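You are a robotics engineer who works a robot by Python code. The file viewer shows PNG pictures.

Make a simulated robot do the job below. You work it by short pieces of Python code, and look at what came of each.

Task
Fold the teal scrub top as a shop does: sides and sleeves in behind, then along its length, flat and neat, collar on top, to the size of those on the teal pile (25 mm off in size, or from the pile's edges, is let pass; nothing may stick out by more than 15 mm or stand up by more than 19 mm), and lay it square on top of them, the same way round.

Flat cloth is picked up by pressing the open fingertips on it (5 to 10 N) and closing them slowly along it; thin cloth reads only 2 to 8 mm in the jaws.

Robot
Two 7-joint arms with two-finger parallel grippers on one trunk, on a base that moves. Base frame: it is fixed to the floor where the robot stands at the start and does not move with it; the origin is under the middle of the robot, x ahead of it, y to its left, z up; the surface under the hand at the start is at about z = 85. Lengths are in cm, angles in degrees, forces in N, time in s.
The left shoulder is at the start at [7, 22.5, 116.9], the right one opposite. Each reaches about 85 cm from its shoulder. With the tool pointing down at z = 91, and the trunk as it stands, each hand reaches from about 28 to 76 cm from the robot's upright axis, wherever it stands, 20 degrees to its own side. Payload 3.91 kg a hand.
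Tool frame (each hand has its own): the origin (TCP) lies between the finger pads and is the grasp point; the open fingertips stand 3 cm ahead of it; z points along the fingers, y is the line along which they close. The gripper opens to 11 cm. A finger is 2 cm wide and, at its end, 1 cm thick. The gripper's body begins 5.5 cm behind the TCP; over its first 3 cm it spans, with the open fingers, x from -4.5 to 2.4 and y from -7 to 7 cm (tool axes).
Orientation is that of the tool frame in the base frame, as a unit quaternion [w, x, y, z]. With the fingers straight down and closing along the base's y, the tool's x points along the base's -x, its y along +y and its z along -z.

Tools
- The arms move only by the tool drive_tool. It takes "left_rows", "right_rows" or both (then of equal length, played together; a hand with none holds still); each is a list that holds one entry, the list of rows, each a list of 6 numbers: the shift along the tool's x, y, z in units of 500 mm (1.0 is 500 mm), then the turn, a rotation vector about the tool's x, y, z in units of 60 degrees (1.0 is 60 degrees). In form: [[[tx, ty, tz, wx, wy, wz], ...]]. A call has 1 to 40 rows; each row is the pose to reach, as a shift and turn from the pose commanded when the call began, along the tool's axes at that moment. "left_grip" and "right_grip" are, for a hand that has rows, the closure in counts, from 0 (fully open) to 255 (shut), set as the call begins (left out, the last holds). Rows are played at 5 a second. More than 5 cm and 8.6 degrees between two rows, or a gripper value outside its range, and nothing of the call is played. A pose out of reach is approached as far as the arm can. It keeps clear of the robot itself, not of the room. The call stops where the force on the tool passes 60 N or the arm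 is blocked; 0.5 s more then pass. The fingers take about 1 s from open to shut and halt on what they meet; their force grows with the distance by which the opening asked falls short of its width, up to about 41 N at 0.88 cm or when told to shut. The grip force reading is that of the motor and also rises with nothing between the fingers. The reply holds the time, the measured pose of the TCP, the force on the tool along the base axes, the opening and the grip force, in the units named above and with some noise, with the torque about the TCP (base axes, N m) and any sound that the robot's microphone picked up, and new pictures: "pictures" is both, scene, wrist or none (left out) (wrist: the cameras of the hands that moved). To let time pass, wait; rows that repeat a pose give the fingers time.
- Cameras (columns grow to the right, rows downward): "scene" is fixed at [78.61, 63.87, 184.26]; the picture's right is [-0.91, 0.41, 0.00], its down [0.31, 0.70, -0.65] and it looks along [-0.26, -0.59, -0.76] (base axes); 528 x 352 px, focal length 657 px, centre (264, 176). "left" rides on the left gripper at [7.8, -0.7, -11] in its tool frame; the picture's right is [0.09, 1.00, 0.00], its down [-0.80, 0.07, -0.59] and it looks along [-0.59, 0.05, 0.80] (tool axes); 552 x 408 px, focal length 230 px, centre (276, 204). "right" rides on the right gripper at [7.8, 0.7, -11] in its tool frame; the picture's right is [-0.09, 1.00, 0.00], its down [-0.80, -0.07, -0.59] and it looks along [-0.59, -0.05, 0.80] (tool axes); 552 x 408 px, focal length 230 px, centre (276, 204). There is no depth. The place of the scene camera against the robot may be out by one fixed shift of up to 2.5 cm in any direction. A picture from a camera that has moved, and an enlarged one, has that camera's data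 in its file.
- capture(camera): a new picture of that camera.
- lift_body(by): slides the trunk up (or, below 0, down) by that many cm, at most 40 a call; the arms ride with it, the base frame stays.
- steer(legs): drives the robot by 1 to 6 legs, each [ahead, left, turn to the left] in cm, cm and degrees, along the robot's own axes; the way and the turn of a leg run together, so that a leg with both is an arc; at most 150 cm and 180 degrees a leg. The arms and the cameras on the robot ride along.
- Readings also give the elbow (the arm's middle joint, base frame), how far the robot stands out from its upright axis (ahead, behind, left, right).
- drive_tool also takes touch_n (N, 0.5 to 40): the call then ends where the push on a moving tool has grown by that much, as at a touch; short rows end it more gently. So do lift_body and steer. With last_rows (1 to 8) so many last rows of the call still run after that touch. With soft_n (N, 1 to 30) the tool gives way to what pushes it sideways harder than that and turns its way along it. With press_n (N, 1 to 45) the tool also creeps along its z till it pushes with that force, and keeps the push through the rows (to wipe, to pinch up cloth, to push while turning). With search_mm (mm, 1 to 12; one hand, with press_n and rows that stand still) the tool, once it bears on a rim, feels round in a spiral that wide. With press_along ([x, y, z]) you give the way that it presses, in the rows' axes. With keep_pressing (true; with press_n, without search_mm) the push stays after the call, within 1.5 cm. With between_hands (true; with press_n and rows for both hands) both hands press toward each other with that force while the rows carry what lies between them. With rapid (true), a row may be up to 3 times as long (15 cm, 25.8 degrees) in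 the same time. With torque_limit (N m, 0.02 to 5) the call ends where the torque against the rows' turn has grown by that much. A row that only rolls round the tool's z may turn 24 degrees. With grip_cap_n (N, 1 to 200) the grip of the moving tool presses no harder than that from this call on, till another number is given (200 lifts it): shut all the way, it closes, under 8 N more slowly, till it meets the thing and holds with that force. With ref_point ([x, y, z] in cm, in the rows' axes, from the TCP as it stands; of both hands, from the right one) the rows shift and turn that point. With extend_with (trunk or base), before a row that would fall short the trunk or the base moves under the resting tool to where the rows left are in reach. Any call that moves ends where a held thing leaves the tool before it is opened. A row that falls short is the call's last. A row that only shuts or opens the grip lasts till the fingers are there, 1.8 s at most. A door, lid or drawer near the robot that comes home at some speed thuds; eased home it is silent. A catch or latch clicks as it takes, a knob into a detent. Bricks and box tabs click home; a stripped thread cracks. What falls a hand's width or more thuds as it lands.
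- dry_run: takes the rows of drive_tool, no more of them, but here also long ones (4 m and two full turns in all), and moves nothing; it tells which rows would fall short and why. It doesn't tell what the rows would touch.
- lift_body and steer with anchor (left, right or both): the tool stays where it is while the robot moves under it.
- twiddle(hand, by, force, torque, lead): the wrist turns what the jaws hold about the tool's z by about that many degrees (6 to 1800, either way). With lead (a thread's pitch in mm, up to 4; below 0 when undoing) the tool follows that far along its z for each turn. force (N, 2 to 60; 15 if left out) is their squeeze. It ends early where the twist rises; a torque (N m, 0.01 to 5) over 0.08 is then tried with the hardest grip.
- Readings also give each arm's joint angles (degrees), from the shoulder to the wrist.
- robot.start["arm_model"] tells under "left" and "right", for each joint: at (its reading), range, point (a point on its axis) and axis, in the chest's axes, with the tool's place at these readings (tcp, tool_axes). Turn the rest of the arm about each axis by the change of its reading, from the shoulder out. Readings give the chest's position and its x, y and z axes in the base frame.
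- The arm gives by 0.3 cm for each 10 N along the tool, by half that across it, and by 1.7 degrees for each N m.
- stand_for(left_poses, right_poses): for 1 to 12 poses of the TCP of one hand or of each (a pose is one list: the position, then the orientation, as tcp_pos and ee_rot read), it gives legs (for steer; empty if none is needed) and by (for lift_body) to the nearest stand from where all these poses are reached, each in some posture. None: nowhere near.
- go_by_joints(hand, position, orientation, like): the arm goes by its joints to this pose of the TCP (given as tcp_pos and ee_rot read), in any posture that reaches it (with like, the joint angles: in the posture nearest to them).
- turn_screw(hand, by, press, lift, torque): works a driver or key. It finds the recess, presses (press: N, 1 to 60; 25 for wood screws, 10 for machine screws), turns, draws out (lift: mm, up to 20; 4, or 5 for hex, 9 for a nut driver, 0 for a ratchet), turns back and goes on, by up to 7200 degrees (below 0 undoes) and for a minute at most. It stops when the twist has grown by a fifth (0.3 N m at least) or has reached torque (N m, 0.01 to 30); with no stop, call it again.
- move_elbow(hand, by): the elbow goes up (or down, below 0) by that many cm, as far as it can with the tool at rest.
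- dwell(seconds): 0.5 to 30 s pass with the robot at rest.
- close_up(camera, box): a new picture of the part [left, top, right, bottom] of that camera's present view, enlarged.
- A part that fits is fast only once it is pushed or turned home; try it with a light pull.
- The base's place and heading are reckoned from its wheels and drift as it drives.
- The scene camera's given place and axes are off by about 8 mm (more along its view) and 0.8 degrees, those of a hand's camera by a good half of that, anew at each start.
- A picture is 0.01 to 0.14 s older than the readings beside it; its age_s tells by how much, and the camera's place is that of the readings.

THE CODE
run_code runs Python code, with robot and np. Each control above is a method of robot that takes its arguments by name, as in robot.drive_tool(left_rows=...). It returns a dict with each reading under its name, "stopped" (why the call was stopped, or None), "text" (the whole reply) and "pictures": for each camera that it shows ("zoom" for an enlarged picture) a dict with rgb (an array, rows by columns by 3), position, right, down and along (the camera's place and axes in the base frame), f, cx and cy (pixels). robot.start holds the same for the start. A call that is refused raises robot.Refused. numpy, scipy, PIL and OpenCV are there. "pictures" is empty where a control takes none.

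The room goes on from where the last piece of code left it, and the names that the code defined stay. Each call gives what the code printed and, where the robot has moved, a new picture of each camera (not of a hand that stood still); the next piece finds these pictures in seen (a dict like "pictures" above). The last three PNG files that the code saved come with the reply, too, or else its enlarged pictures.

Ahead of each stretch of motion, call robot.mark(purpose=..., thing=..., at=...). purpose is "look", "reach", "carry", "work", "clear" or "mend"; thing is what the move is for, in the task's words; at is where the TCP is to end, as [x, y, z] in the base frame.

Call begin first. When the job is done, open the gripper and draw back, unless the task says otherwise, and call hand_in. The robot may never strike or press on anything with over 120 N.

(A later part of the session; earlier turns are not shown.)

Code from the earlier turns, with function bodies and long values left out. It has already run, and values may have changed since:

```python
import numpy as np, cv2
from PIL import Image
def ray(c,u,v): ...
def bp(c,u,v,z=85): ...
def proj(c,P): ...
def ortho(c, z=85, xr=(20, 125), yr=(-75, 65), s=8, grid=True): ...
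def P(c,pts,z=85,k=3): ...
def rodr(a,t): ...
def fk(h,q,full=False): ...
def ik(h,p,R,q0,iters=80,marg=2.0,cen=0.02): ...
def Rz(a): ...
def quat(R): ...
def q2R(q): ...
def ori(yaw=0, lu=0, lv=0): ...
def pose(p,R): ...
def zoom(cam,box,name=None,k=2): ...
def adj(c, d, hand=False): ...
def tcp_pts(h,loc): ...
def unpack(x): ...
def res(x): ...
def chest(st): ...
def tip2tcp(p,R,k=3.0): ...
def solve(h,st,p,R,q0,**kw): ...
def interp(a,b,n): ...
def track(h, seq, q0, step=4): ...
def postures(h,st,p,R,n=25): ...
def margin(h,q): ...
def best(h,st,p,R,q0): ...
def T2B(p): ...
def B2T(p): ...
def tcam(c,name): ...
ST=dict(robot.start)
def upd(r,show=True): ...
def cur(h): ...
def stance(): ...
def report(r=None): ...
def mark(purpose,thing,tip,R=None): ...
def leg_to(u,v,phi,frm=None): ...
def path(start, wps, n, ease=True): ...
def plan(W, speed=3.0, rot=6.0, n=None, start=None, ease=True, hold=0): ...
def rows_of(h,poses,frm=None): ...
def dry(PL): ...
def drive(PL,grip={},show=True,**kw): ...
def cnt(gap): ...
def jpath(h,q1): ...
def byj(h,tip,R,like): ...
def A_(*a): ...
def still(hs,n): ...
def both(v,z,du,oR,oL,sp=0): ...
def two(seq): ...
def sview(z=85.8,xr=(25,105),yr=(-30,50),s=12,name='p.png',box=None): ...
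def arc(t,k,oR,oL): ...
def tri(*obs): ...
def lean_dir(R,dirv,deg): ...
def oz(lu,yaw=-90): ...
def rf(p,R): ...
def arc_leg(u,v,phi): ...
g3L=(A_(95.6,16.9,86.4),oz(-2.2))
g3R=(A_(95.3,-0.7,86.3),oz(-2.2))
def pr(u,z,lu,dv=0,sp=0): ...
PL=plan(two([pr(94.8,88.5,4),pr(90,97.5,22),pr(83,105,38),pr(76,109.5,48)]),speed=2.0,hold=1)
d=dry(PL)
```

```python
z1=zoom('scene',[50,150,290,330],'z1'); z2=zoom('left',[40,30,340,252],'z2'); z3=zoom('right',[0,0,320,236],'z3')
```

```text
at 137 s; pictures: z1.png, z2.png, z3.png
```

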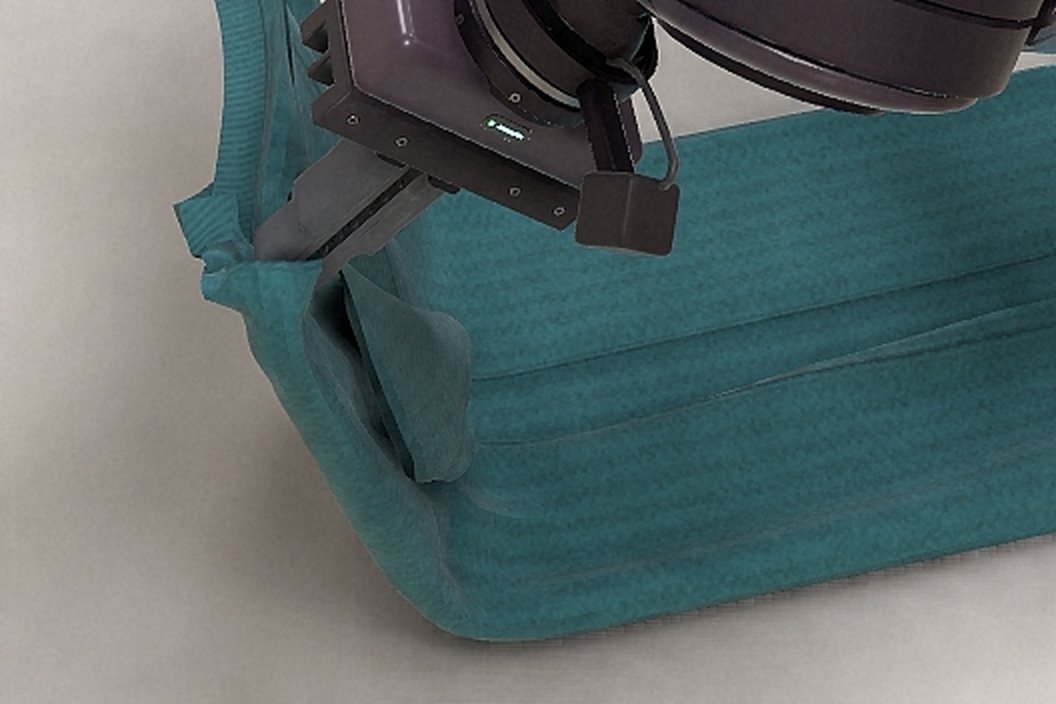

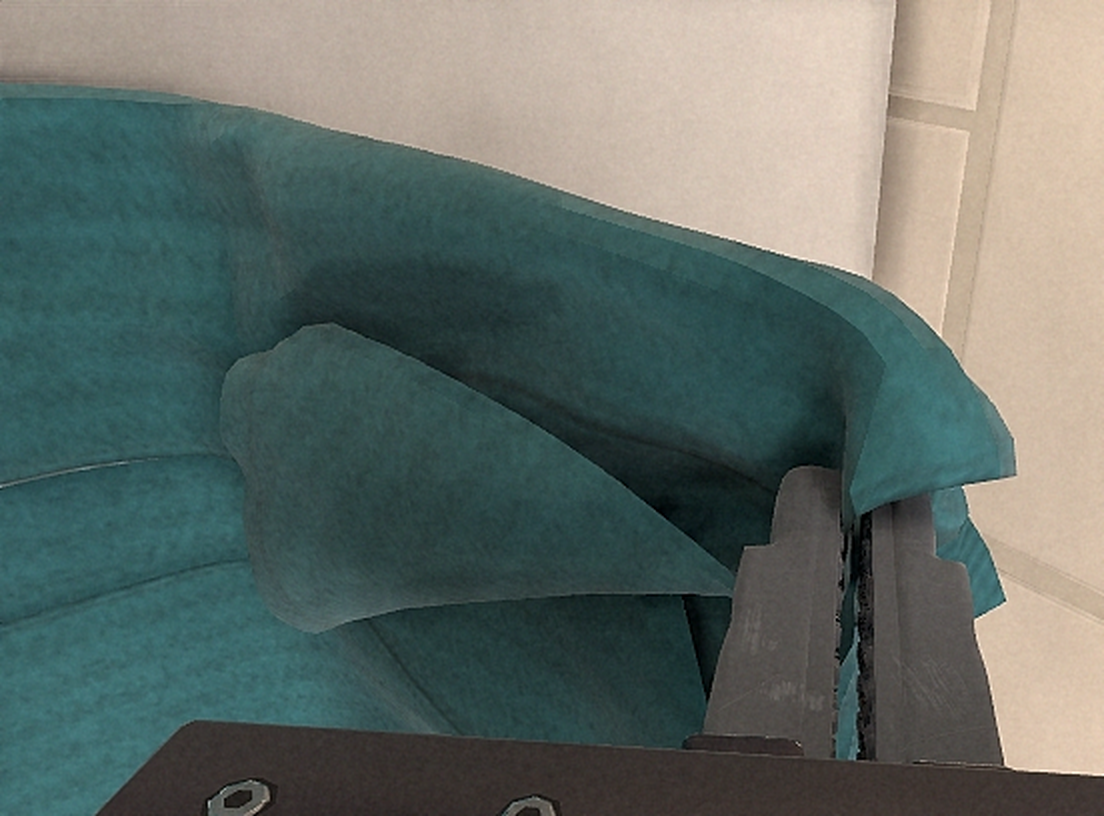

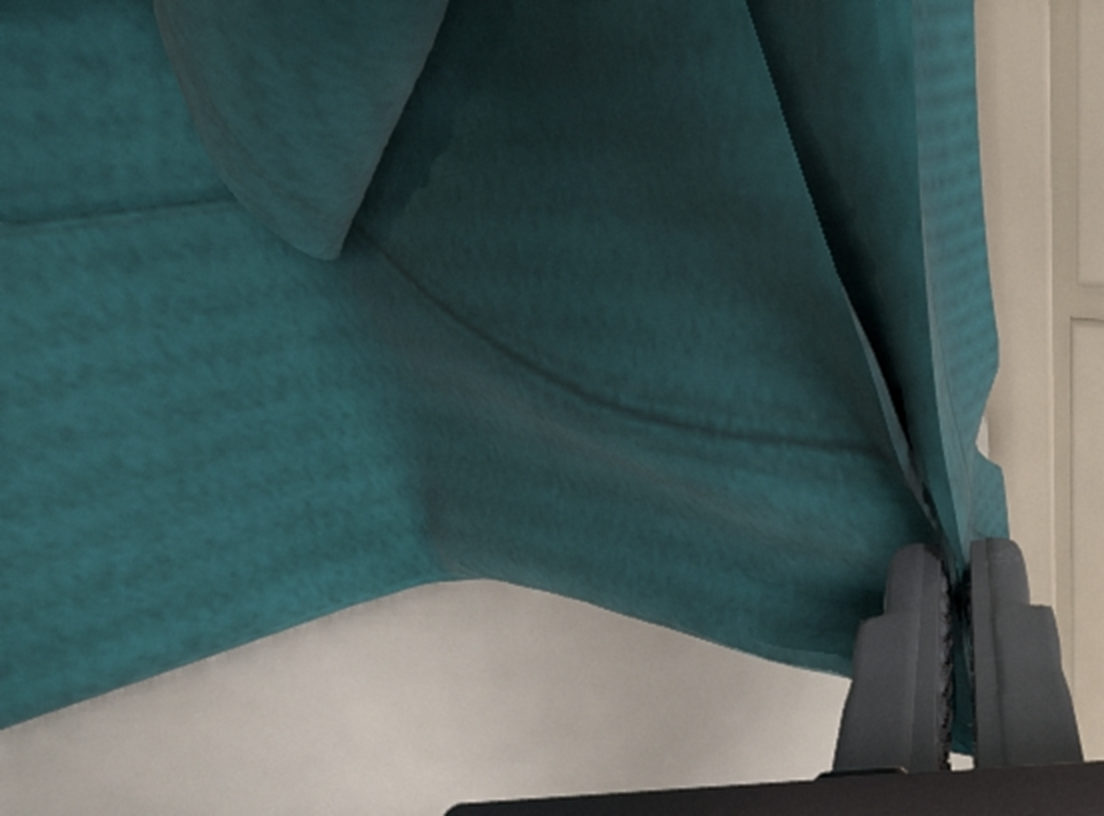

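```python
r=upd(robot.steer(legs=[leg_to(-7,7.5,0)],anchor='both'))
sview(z=85.5,box=[0,110,400,352]);
```

```text
t 145.4 stopped: None
  left tip [ 75.77  17.66 109.12] z [ 0.74  0.   -0.67] y [0.67 0.01 0.74] F [-0.6 -2.2  0. ] gap 0.34 41.1 q [109, 5, -131, 50, -39, 0, 57]
  right tip [ 75.75   0.21 109.13] z [ 0.74  0.01 -0.67] y [0.67 0.   0.74] F [-1.  -0.8  0.6] gap 0.43 40.9 q [58, -9, -16, 55, 13, -66, 95]
  stance [ -7.1   7.5   0.6 126.8]
at 146 s; pictures: scene, right, left, p.png
```

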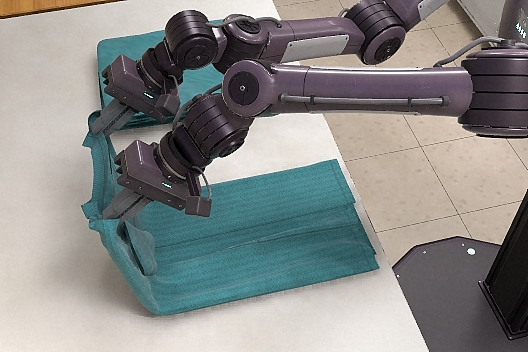

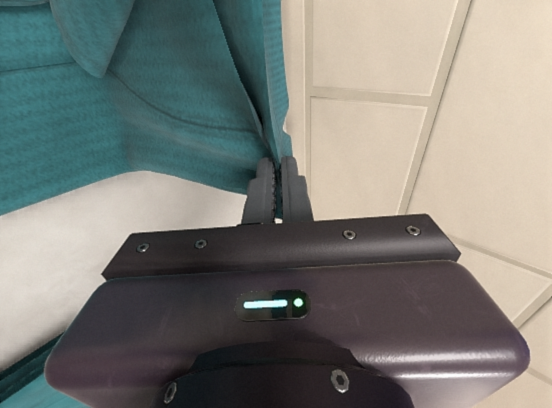

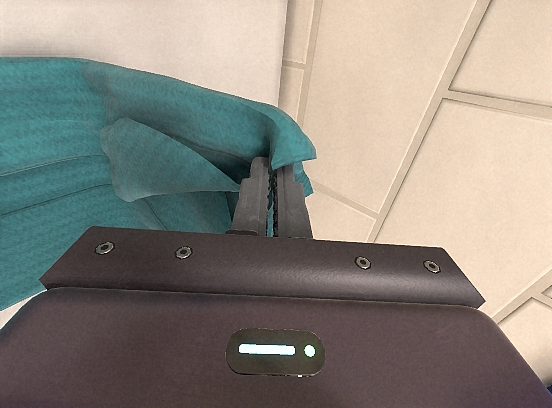

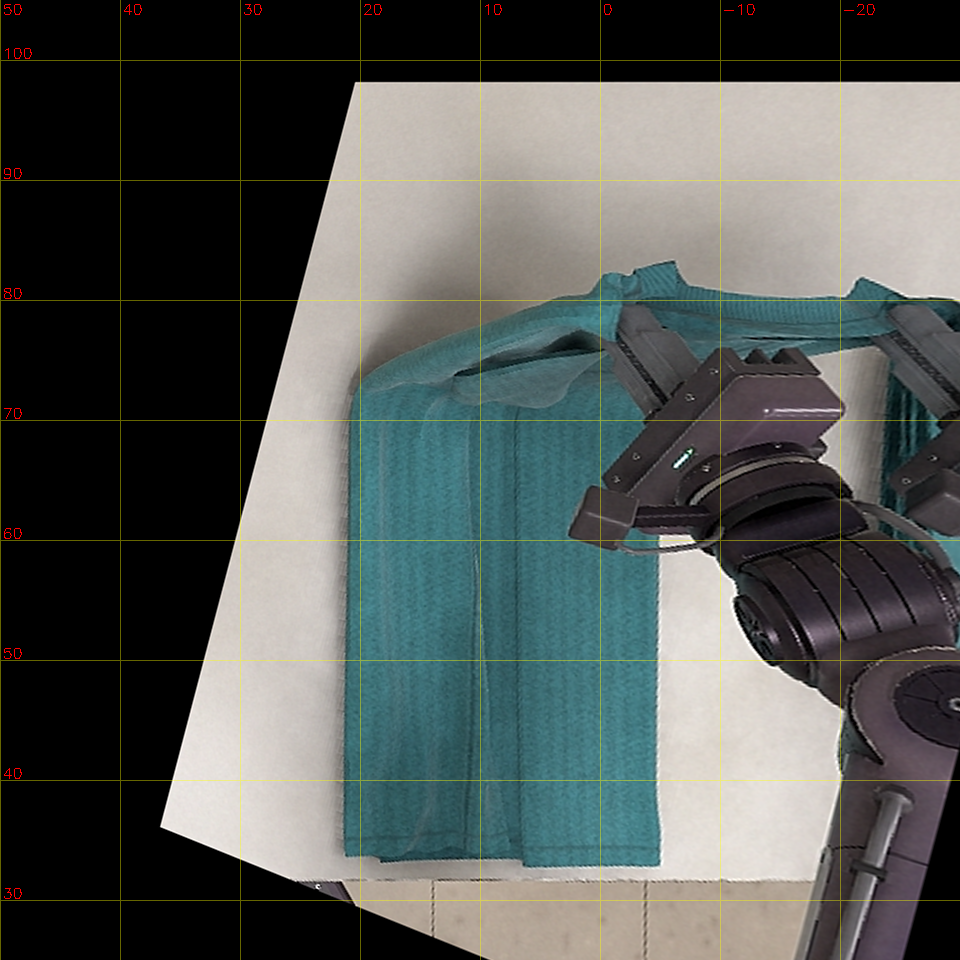

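```python
PL=plan(two([pr(71,113,48,.6),pr(65,114,48,.6),pr(56,106.5,48,.6),pr(46,96.5,50,.6),pr(39.3,89.5,52,.6)]),speed=2.0,hold=1)
d=dry(PL)
def overlay(c,name,hs=('left','right'),k=2,fn='z1'):
    cc=tcam(c,name); im=np.array(Image.fromarray(c['rgb']).resize((c['rgb'].shape[1]*k,c['rgb'].shape[0]*k),Image.LANCZOS))
    for h in hs:
        p,R=cur(h); g=ST[h+'_finger_gap']/2
        for sy in (-1,1):
            pts=[p+R@np.array([x,sy*y,0]) for x,y in ((-1,g),(1,g),(1,g+1),(-1,g+1))]
            cv2.polylines(im,[np.round(proj(cc,pts)*k).astype(np.int32)],True,(255,0,0),1)
    Image.fromarray(im).save(fn+'.png')
if 'every row' in d['text']:
    r=drive(PL); c=sview(z=86.3,xr=(22,82),yr=(-20,35),s=17,box=[140,130,420,317]); overlay(c,'scene')
```

```text
every row is in reach
t 152.5 stopped: None
  left tip [39.33 17.59 89.66] z [ 0.79  0.   -0.62] y [0.62 0.   0.79] F [-0.5 -0.8  1.1] gap 0.34 41.0 q [92, 19, -129, 121, -67, -68, 105]
  right tip [39.07 -0.11 89.49] z [ 0.79 -0.   -0.62] y [ 0.62 -0.    0.79] F [ 0.7 -2.   1.4] gap 0.43 41.2 q [50, 35, -112, 118, 78, -75, 122]
  stance [ -7.1   7.5   0.6 126.8]
at 153 s; pictures: scene, right, left, p.png, z1.png
```

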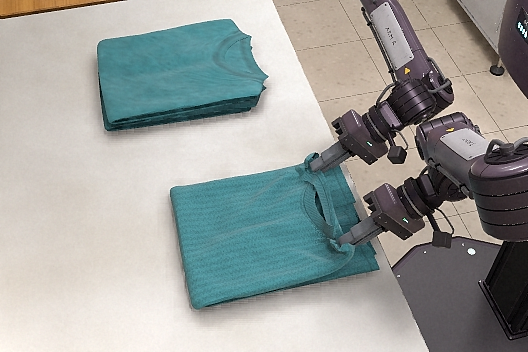

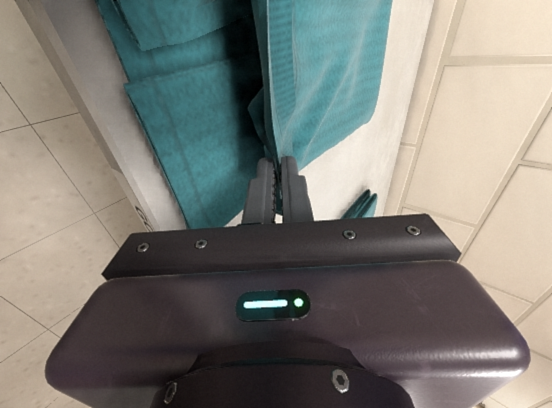

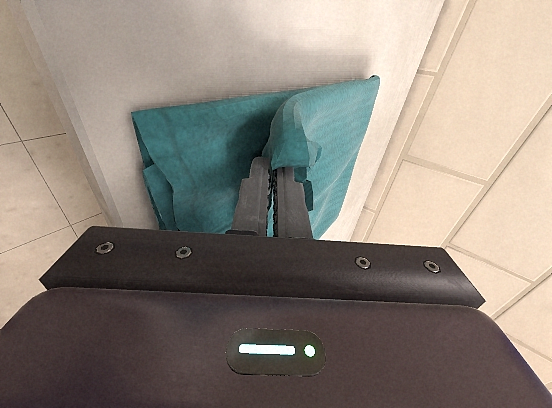

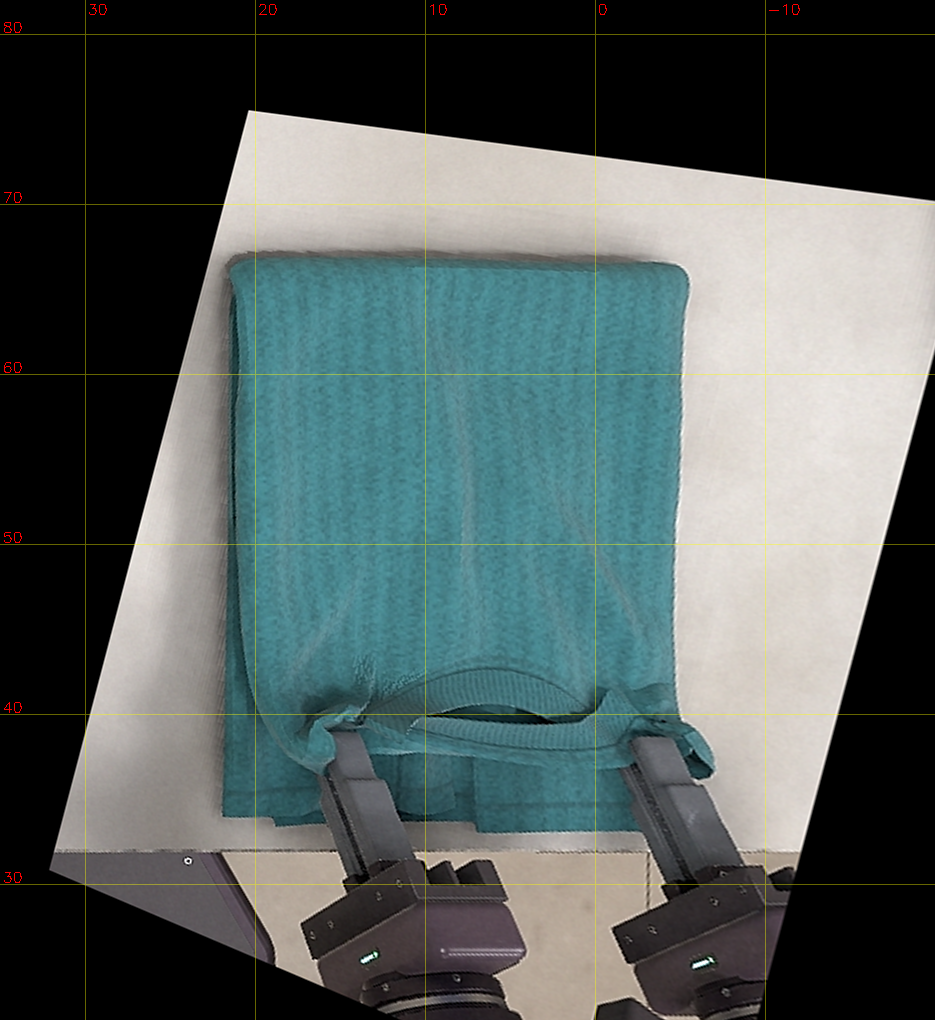

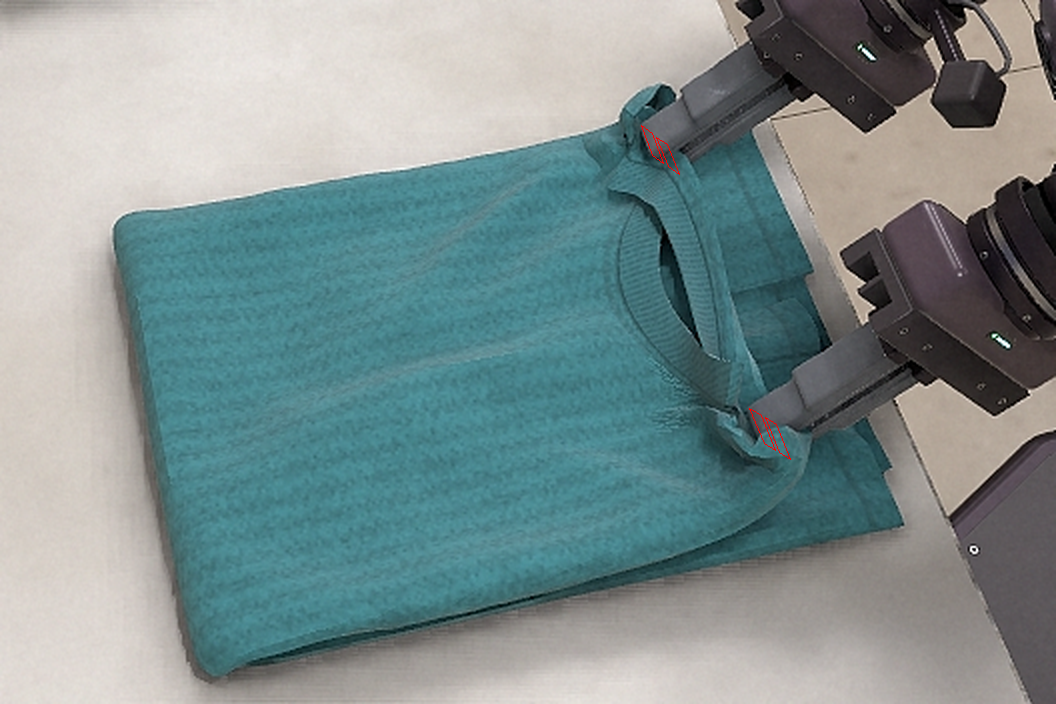

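```python
PL=plan(two([pr(37.4,88.4,52,.6),pr(36.5,87.3,52,.6)]),n=5,hold=1)
d=dry(PL)
if 'every row' in d['text']:
    r=drive(PL,show=False); c=sview(z=86.3,xr=(22,82),yr=(-20,35),s=17,box=[140,130,420,317])
    mark('clear','teal scrub top, collar end',[34,8,94],oz(30))
    PL=plan(two([pr(36.7,87.7,52,.6)]),n=4)
    r=drive(PL,grip={'left':cnt(2.2),'right':cnt(2.2)},show=False)
    PL=plan(two([pr(33.6,89,50,.6),pr(33.5,95,28,.6)]),speed=1.8)
    d=dry(PL); r=drive(PL)
    c=sview(z=86.3,xr=(22,82),yr=(-20,35),s=17,box=[140,130,420,317],name='q.png'); z1=zoom('scene',[250,150,410,290],'z1')
```

```text
every row is in reach
every row is in reach
t 158.0 stopped: None
  left tip [33.51 17.5  95.18] z [ 0.47  0.   -0.88] y [ 0.88 -0.01  0.47] F [ 0.7 -0.5  0.8] gap 2.23 0.2 q [-10, -4, -13, 134, -57, -103, -26]
  right tip [33.19  0.01 95.03] z [ 0.47  0.   -0.88] y [ 0.88 -0.    0.47] F [-1.3 -1.  -1.3] gap 2.23 0.1 q [41, 37, -86, 132, 67, -106, 111]
  stance [ -7.1   7.5   0.6 126.8]
at 158 s; pictures: scene, right, left, p.png, q.png, z1.png
```

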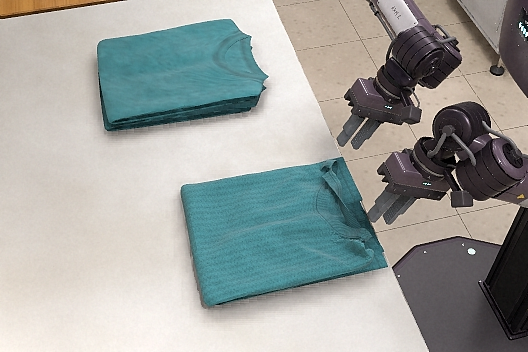

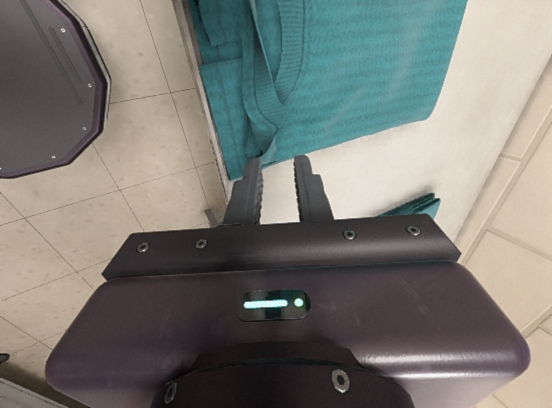

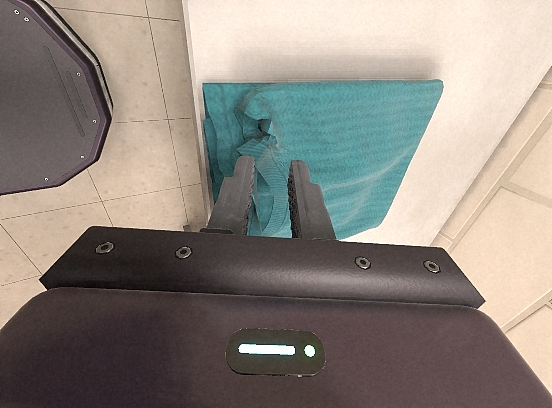

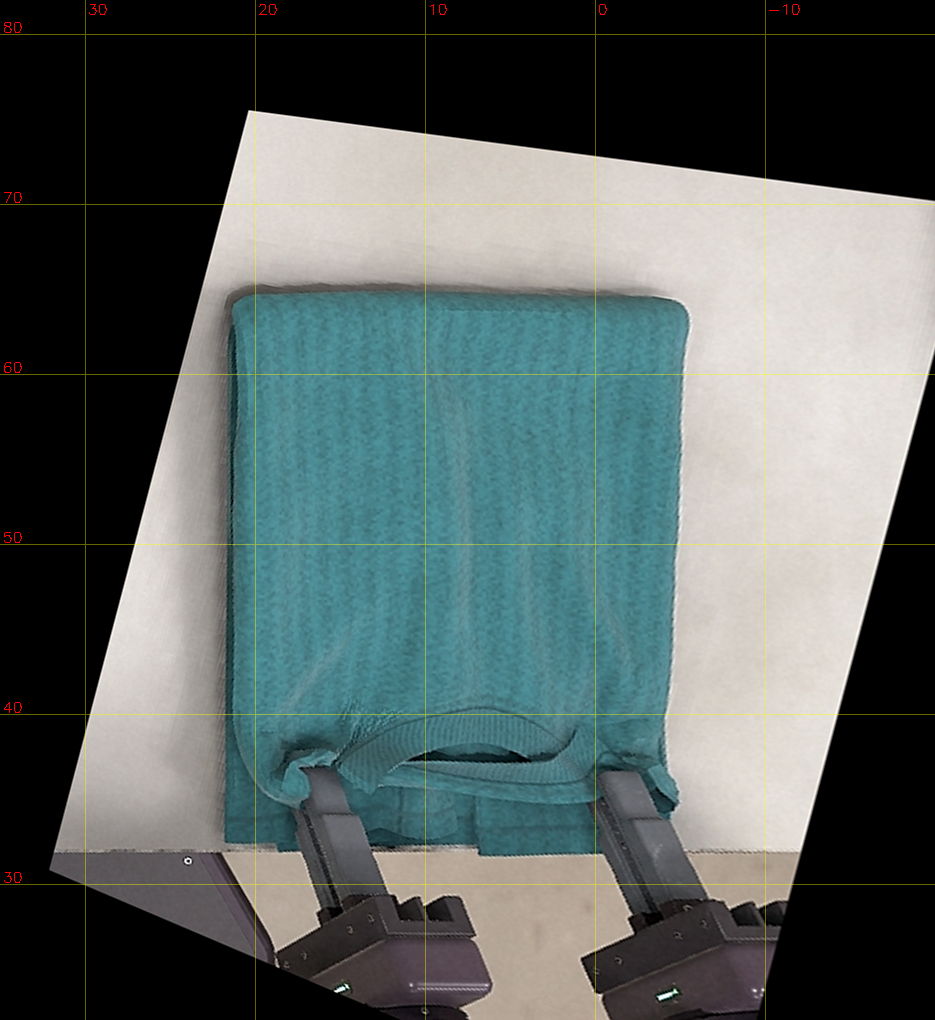

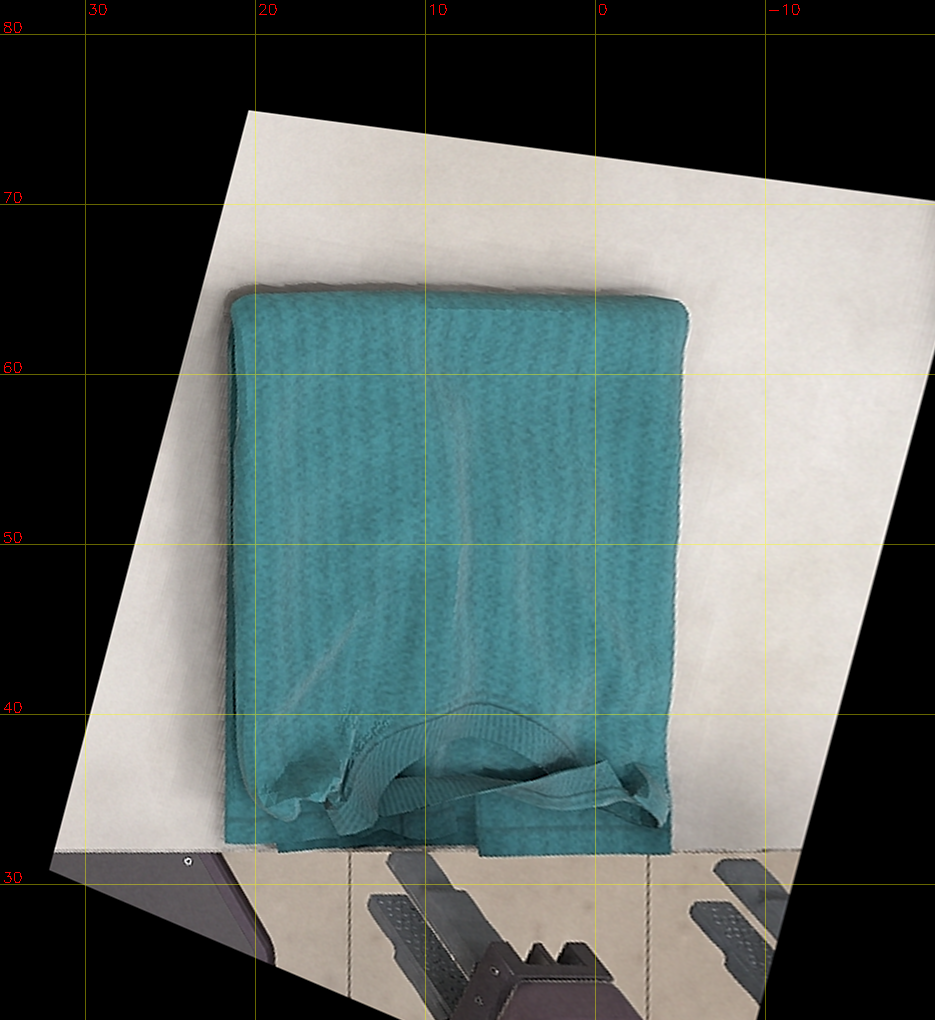

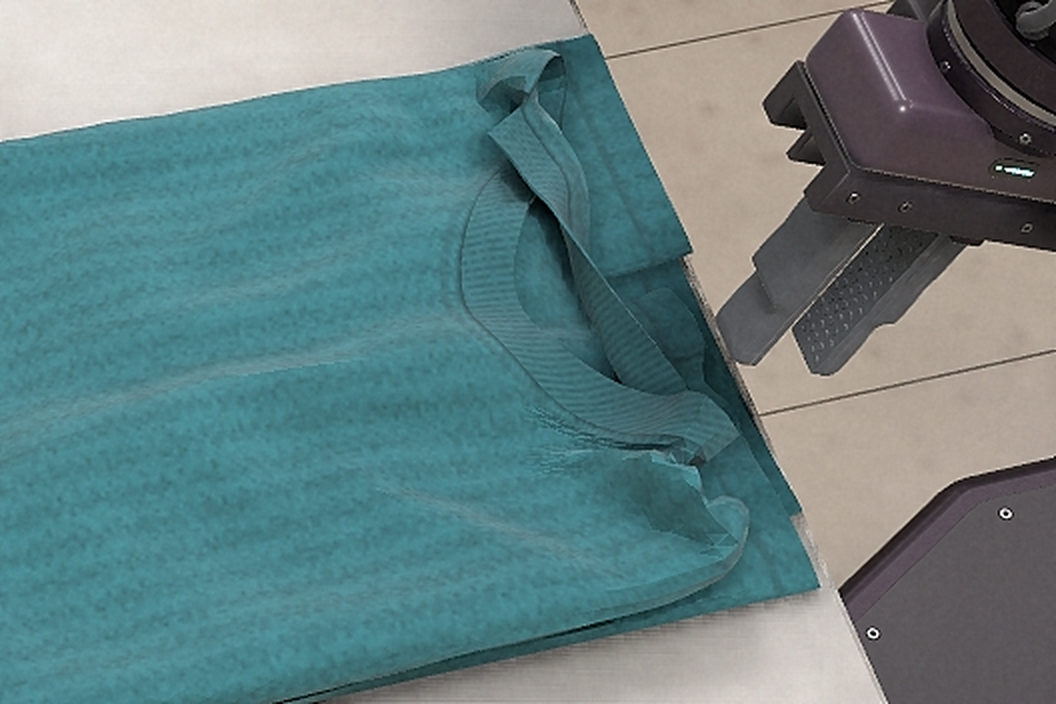

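```python
V7={k:seen[k] for k in seen}
zl7=zoom('left',[190,70,340,181],'z1'); zr7=zoom('right',[190,60,350,178],'z2'); zs7=zoom('scene',[295,150,405,275],'z3')
```

```text
at 158 s; pictures: z1.png, z2.png, z3.png
```

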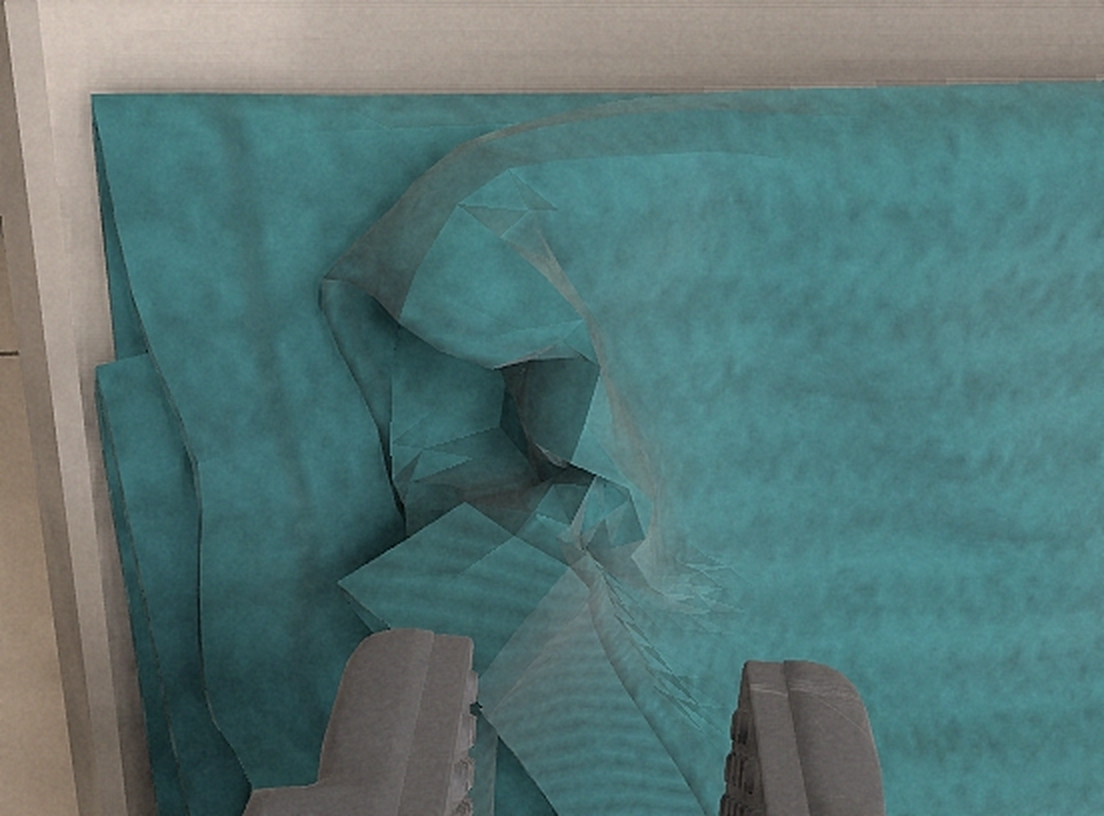

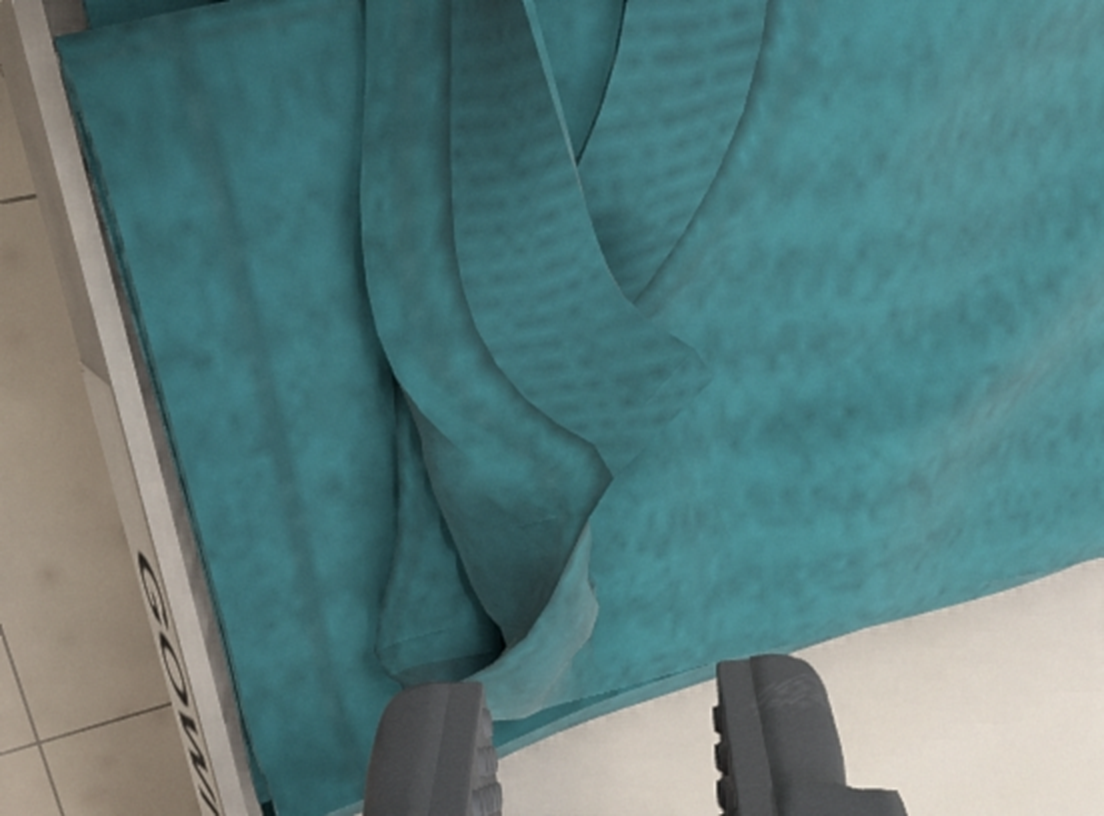

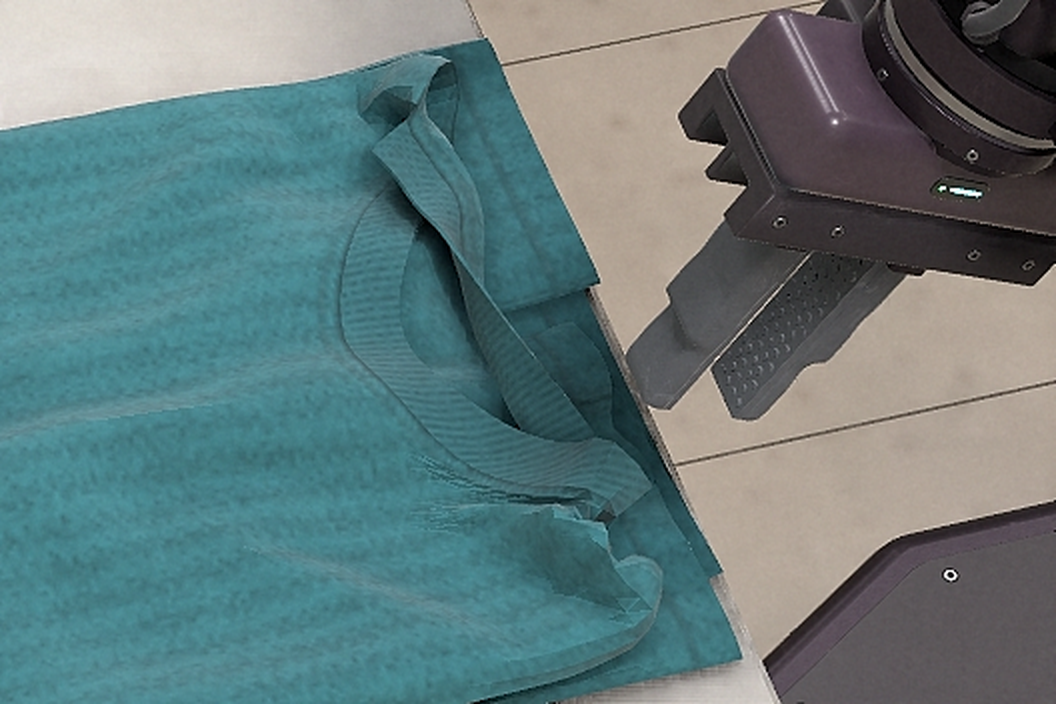

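```python
cs,cl,cr=tcam(zs7,'scene'),tcam(zl7,'left'),tcam(zr7,'right')
def T2(c1,a,c2,b): return tri((c1,a[0]/2,a[1]/2),(c2,b[0]/2,b[1]/2))
print('hem corner L',T2(cs,(741,658),cl,(92,95)))
print('inner fold',T2(cs,(722,573),cl,(97,366)))
print('neck tip L',T2(cs,(650,488),cl,(338,583)))
print('band corner',T2(cs,(612,516),cl,(466,503)))
print('edge a',T2(cs,(610,558),cl,(500,368)),T2(cs,(604,526),cl,(500,368)),T2(cs,(604,526),cl,(598,365)))
print('corner',T2(cs,(657,562),cl,(325,278)))
print('wrinkle',T2(cs,(430,480),cl,(712,727)))
print('R flap corner',T2(cs,(598,282),cr,(57,38)),'R hem corner',T2(cs,(488,39),cr,(268,812)))
print('R neck tip',T2(cs,(373,152),cr,(705,370)),'R seam',T2(cs,(417,106),cr,(611,476)),'R top',T2(cs,(447,57),cr,(500,690)))
print('R band cross',T2(cs,(420,222),cr,(578,165)))
```

```text
hem corner L (array([31.98, 21.15, 85.04]), np.float64(0.08))
inner fold (array([31.6 , 18.27, 85.5 ]), np.float64(0.05))
neck tip L (array([33.64, 16.32, 88.24]), np.float64(0.05))
band corner (array([35.24, 17.23, 88.5 ]), np.float64(0.09))
edge a (array([35.76, 18.69, 88.34]), np.float64(0.19)) (array([35.68, 18.44, 88.99]), np.float64(0.65)) (array([36.16, 19.02, 90.3 ]), np.float64(0.46))
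corner (array([34.06, 19.24, 87.68]), np.float64(0.6))
wrinkle (array([39.9 , 13.21, 87.32]), np.float64(0.36))
R flap corner (array([31.42,  6.41, 85.65]), np.float64(0.09)) R hem corner (array([31.64, -4.28, 86.09]), np.float64(0.25))
R neck tip (array([38.11,  1.83, 89.12]), np.float64(0.13)) R seam (array([36.27,  0.94, 89.81]), np.float64(0.22)) R top (array([34.44, -1.62, 89.2 ]), np.float64(0.01))
R band cross (array([37.11,  4.3 , 87.98]), np.float64(0.21))
at 158 s; pictures: none, as the robot has not moved
```

```python
def sw(u,z,lu,vr=0.3,vl=18.0): return (A_(u,vr,z-.1),oz(lu)),(A_(u,vl,z+.1),oz(lu))
for ln in (5,12,18):
    print(ln); d=dry(plan(two([sw(42,93,(28+ln)/2),sw(43,87.8,ln),sw(36,87.5,ln),sw(29,86.9,ln)]),speed=2))
for zc in (135,142):
  for h in ('left','right'):
    st=(-7.1,7.5,.6,zc); k=0 if h=='right' else 1
    seq=[(st,*s[k]) for s in (sw(42,93,15),sw(43,87.8,4),sw(36,87.5,4),sw(29,86.9,4),sw(31,86,45))]
    o=track(h,seq,ST[h+'_joint angles']); print(zc,h,[round(float(max(x[1],x[2]/5)),1) for x in o],[round(margin(h,x[0])) for x in o])
```

```text
5
every row is in reach
12
every row is in reach
18
every row is in reach
135 left [0.0, 0.0, 0.0, 0.0, 0.0] [20, 18, 17, 19, 18]
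135 right [0.0, 0.0, 0.0, 0.0, 0.0] [19, 19, 16, 17, 27]
142 left [0.0, 0.0, 0.0, 0.0, 0.0] [32, 26, 28, 32, 31]
142 right [0.0, 0.0, 0.0, 0.0, 0.0] [20, 14, 20, 25, 32]
at 158 s; pictures: scene
```

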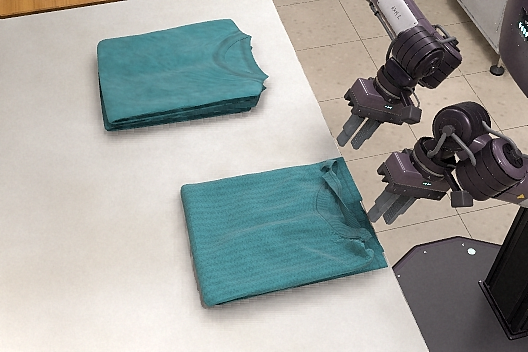

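```python
mark('work','shoulders of the folded top: smooth them out flat',[29,9,87],oz(5))
PL=plan(two([sw(41,93.5,15),sw(43,89.5,6),sw(42.5,87.7,5)]),speed=2.2)
r=drive(PL,grip={'left':cnt(.4),'right':cnt(.4)},show=False)
PL=plan(two([sw(38,87.5,5),sw(34.5,87.3,5)]),speed=1.2)
r=drive(PL)
z1=zoom('left',[160,70,380,233],'z1'); z2=zoom('right',[160,70,380,233],'z2'); z3=zoom('scene',[280,140,420,280],'z3')
```

```text
t 164.4 stopped: None
  left tip [34.46 18.   87.48] z [ 0.08 -0.   -1.  ] y [1.   0.   0.08] F [ 0.3 -1.2 -1.3] gap 0.32 0.0 q [-3, -2, -17, 116, -13, -110, -62]
  right tip [34.55  0.28 87.1 ] z [ 0.09 -0.   -1.  ] y [ 1.   -0.    0.09] F [0.9 1.2 0.3] gap 0.29 0.0 q [16, 17, -50, 111, 54, -114, 89]
  stance [ -7.1   7.5   0.6 126.8]
at 164 s; pictures: scene, right, left, z1.png, z2.png, z3.png
```

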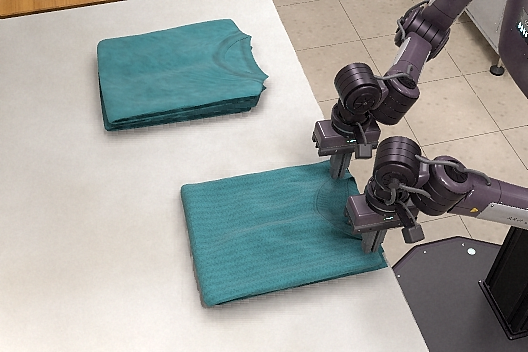

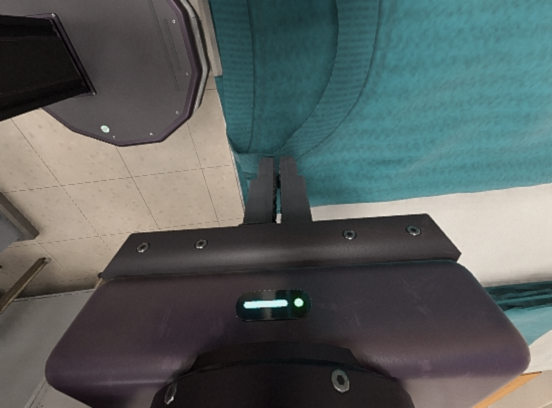

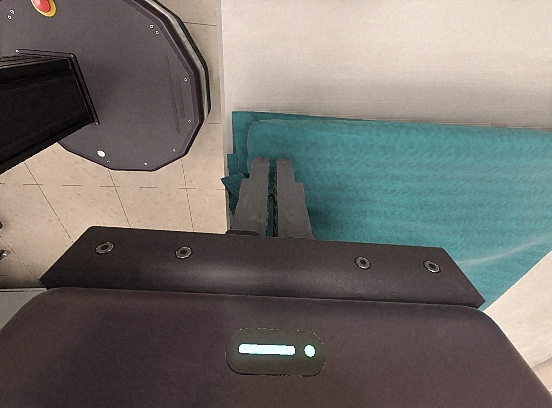

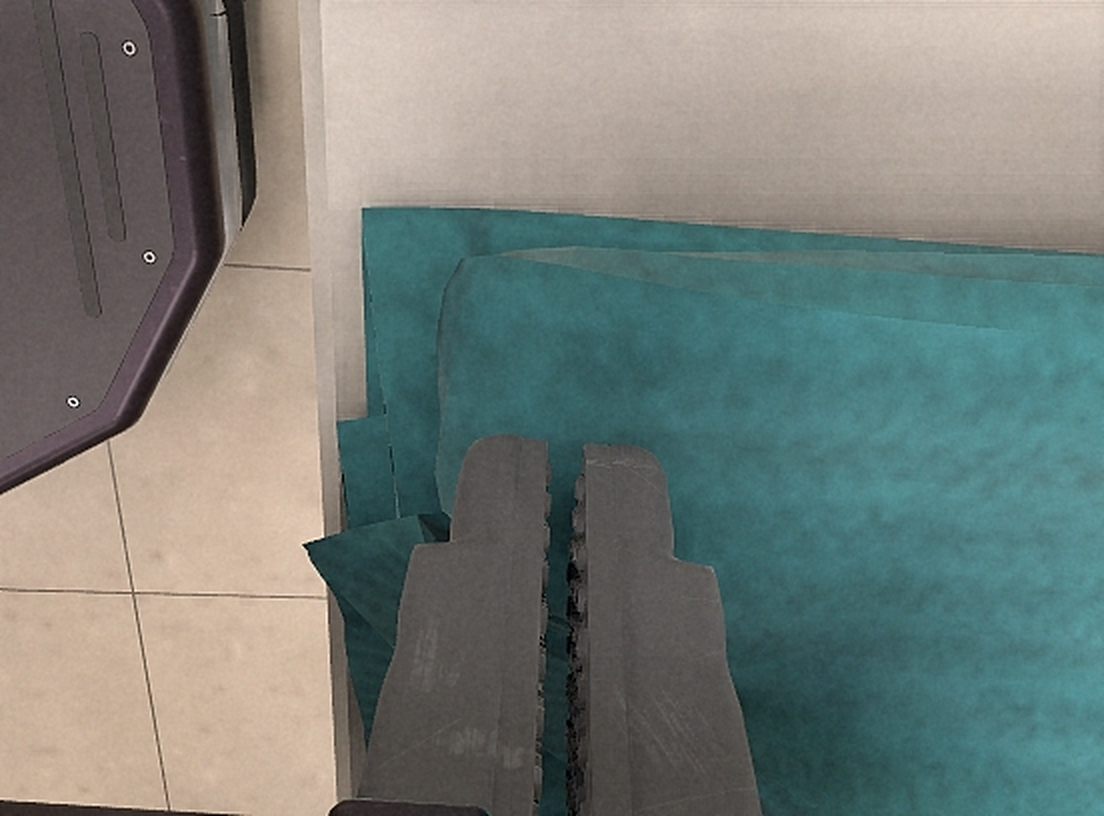

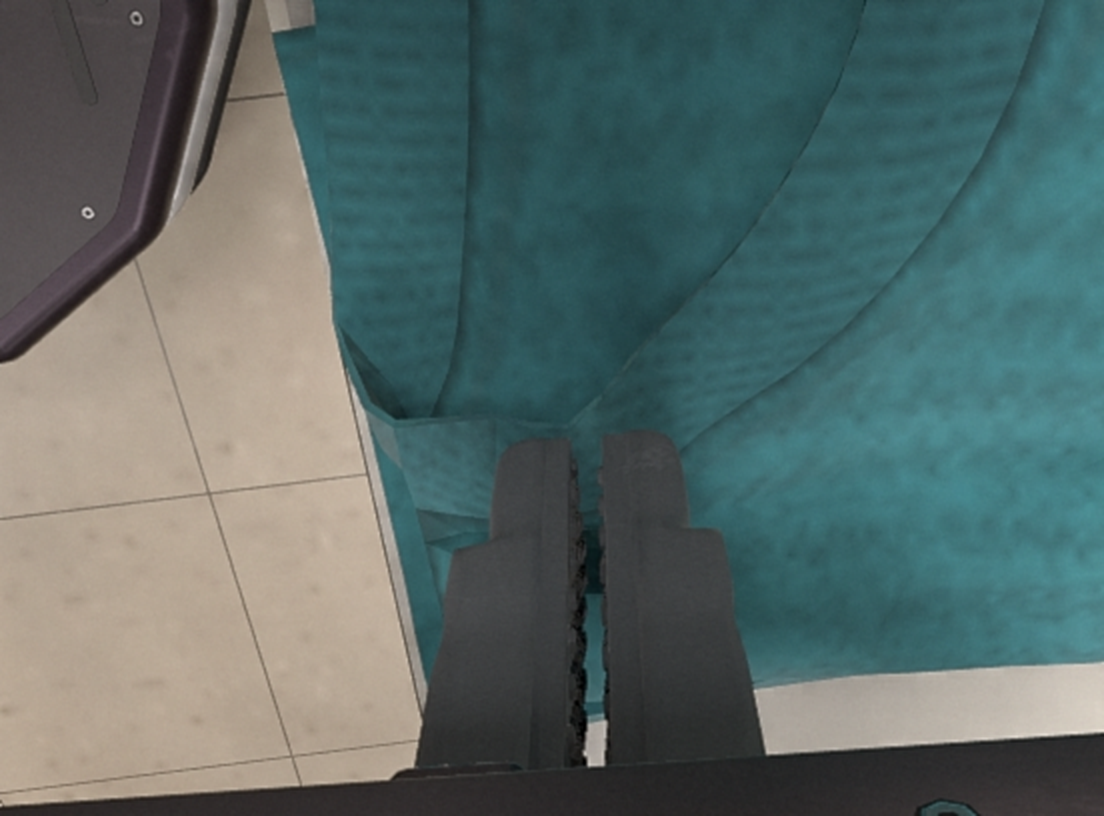

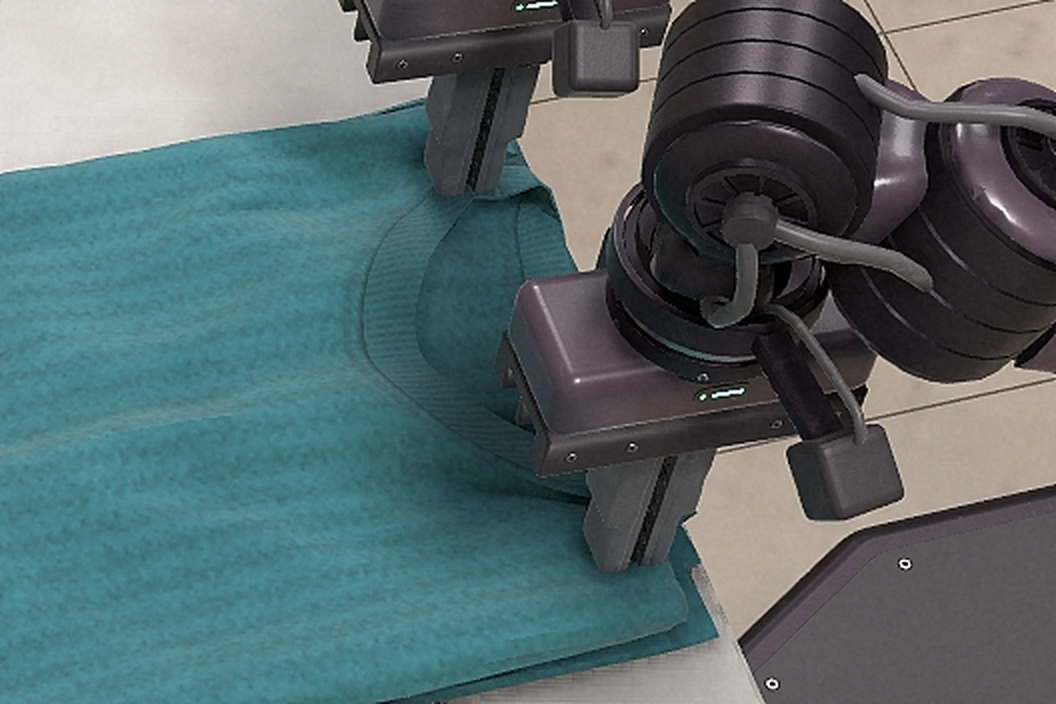

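```python
PL=plan(two([sw(31.5,86.95,5),sw(29,87.2,6)]),speed=1.2)
d=dry(PL); r=drive(PL,show=False)
mark('reach','collar end of the folded top',[31,8.3,86],oz(45))
PL=plan(two([sw(28.5,90,14,-.3,17.8),sw(30.5,94,40,-1,17.6)]),speed=2,rot=5)
d=dry(PL)
if 'every row' in d['text']:
    r=drive(PL,grip={'left':cnt(5),'right':cnt(5)})
    c=sview(z=86.3,xr=(22,72),yr=(-15,30),s=20,box=[160,140,410,317],name='q.png'); z1=zoom('left',[140,30,380,208],'z1'); z2=zoom('right',[140,20,380,198],'z2')
```

```text
every row is in reach
every row is in reach
t 169.1 stopped: None
  left tip [30.53 17.61 94.01] z [ 0.64 -0.   -0.77] y [0.77 0.   0.64] F [0.5 0.4 0.2] gap 5.06 0.0 q [10, 46, -51, 142, -29, -88, 3]
  right tip [30.52 -1.01 93.89] z [ 0.64  0.   -0.77] y [0.77 0.   0.64] F [-0.3 -1.1  0.2] gap 5.02 0.0 q [46, 50, -98, 141, 25, -90, 160]
  stance [ -7.1   7.5   0.6 126.8]
at 169 s; pictures: scene, right, left, q.png, z1.png, z2.png
```

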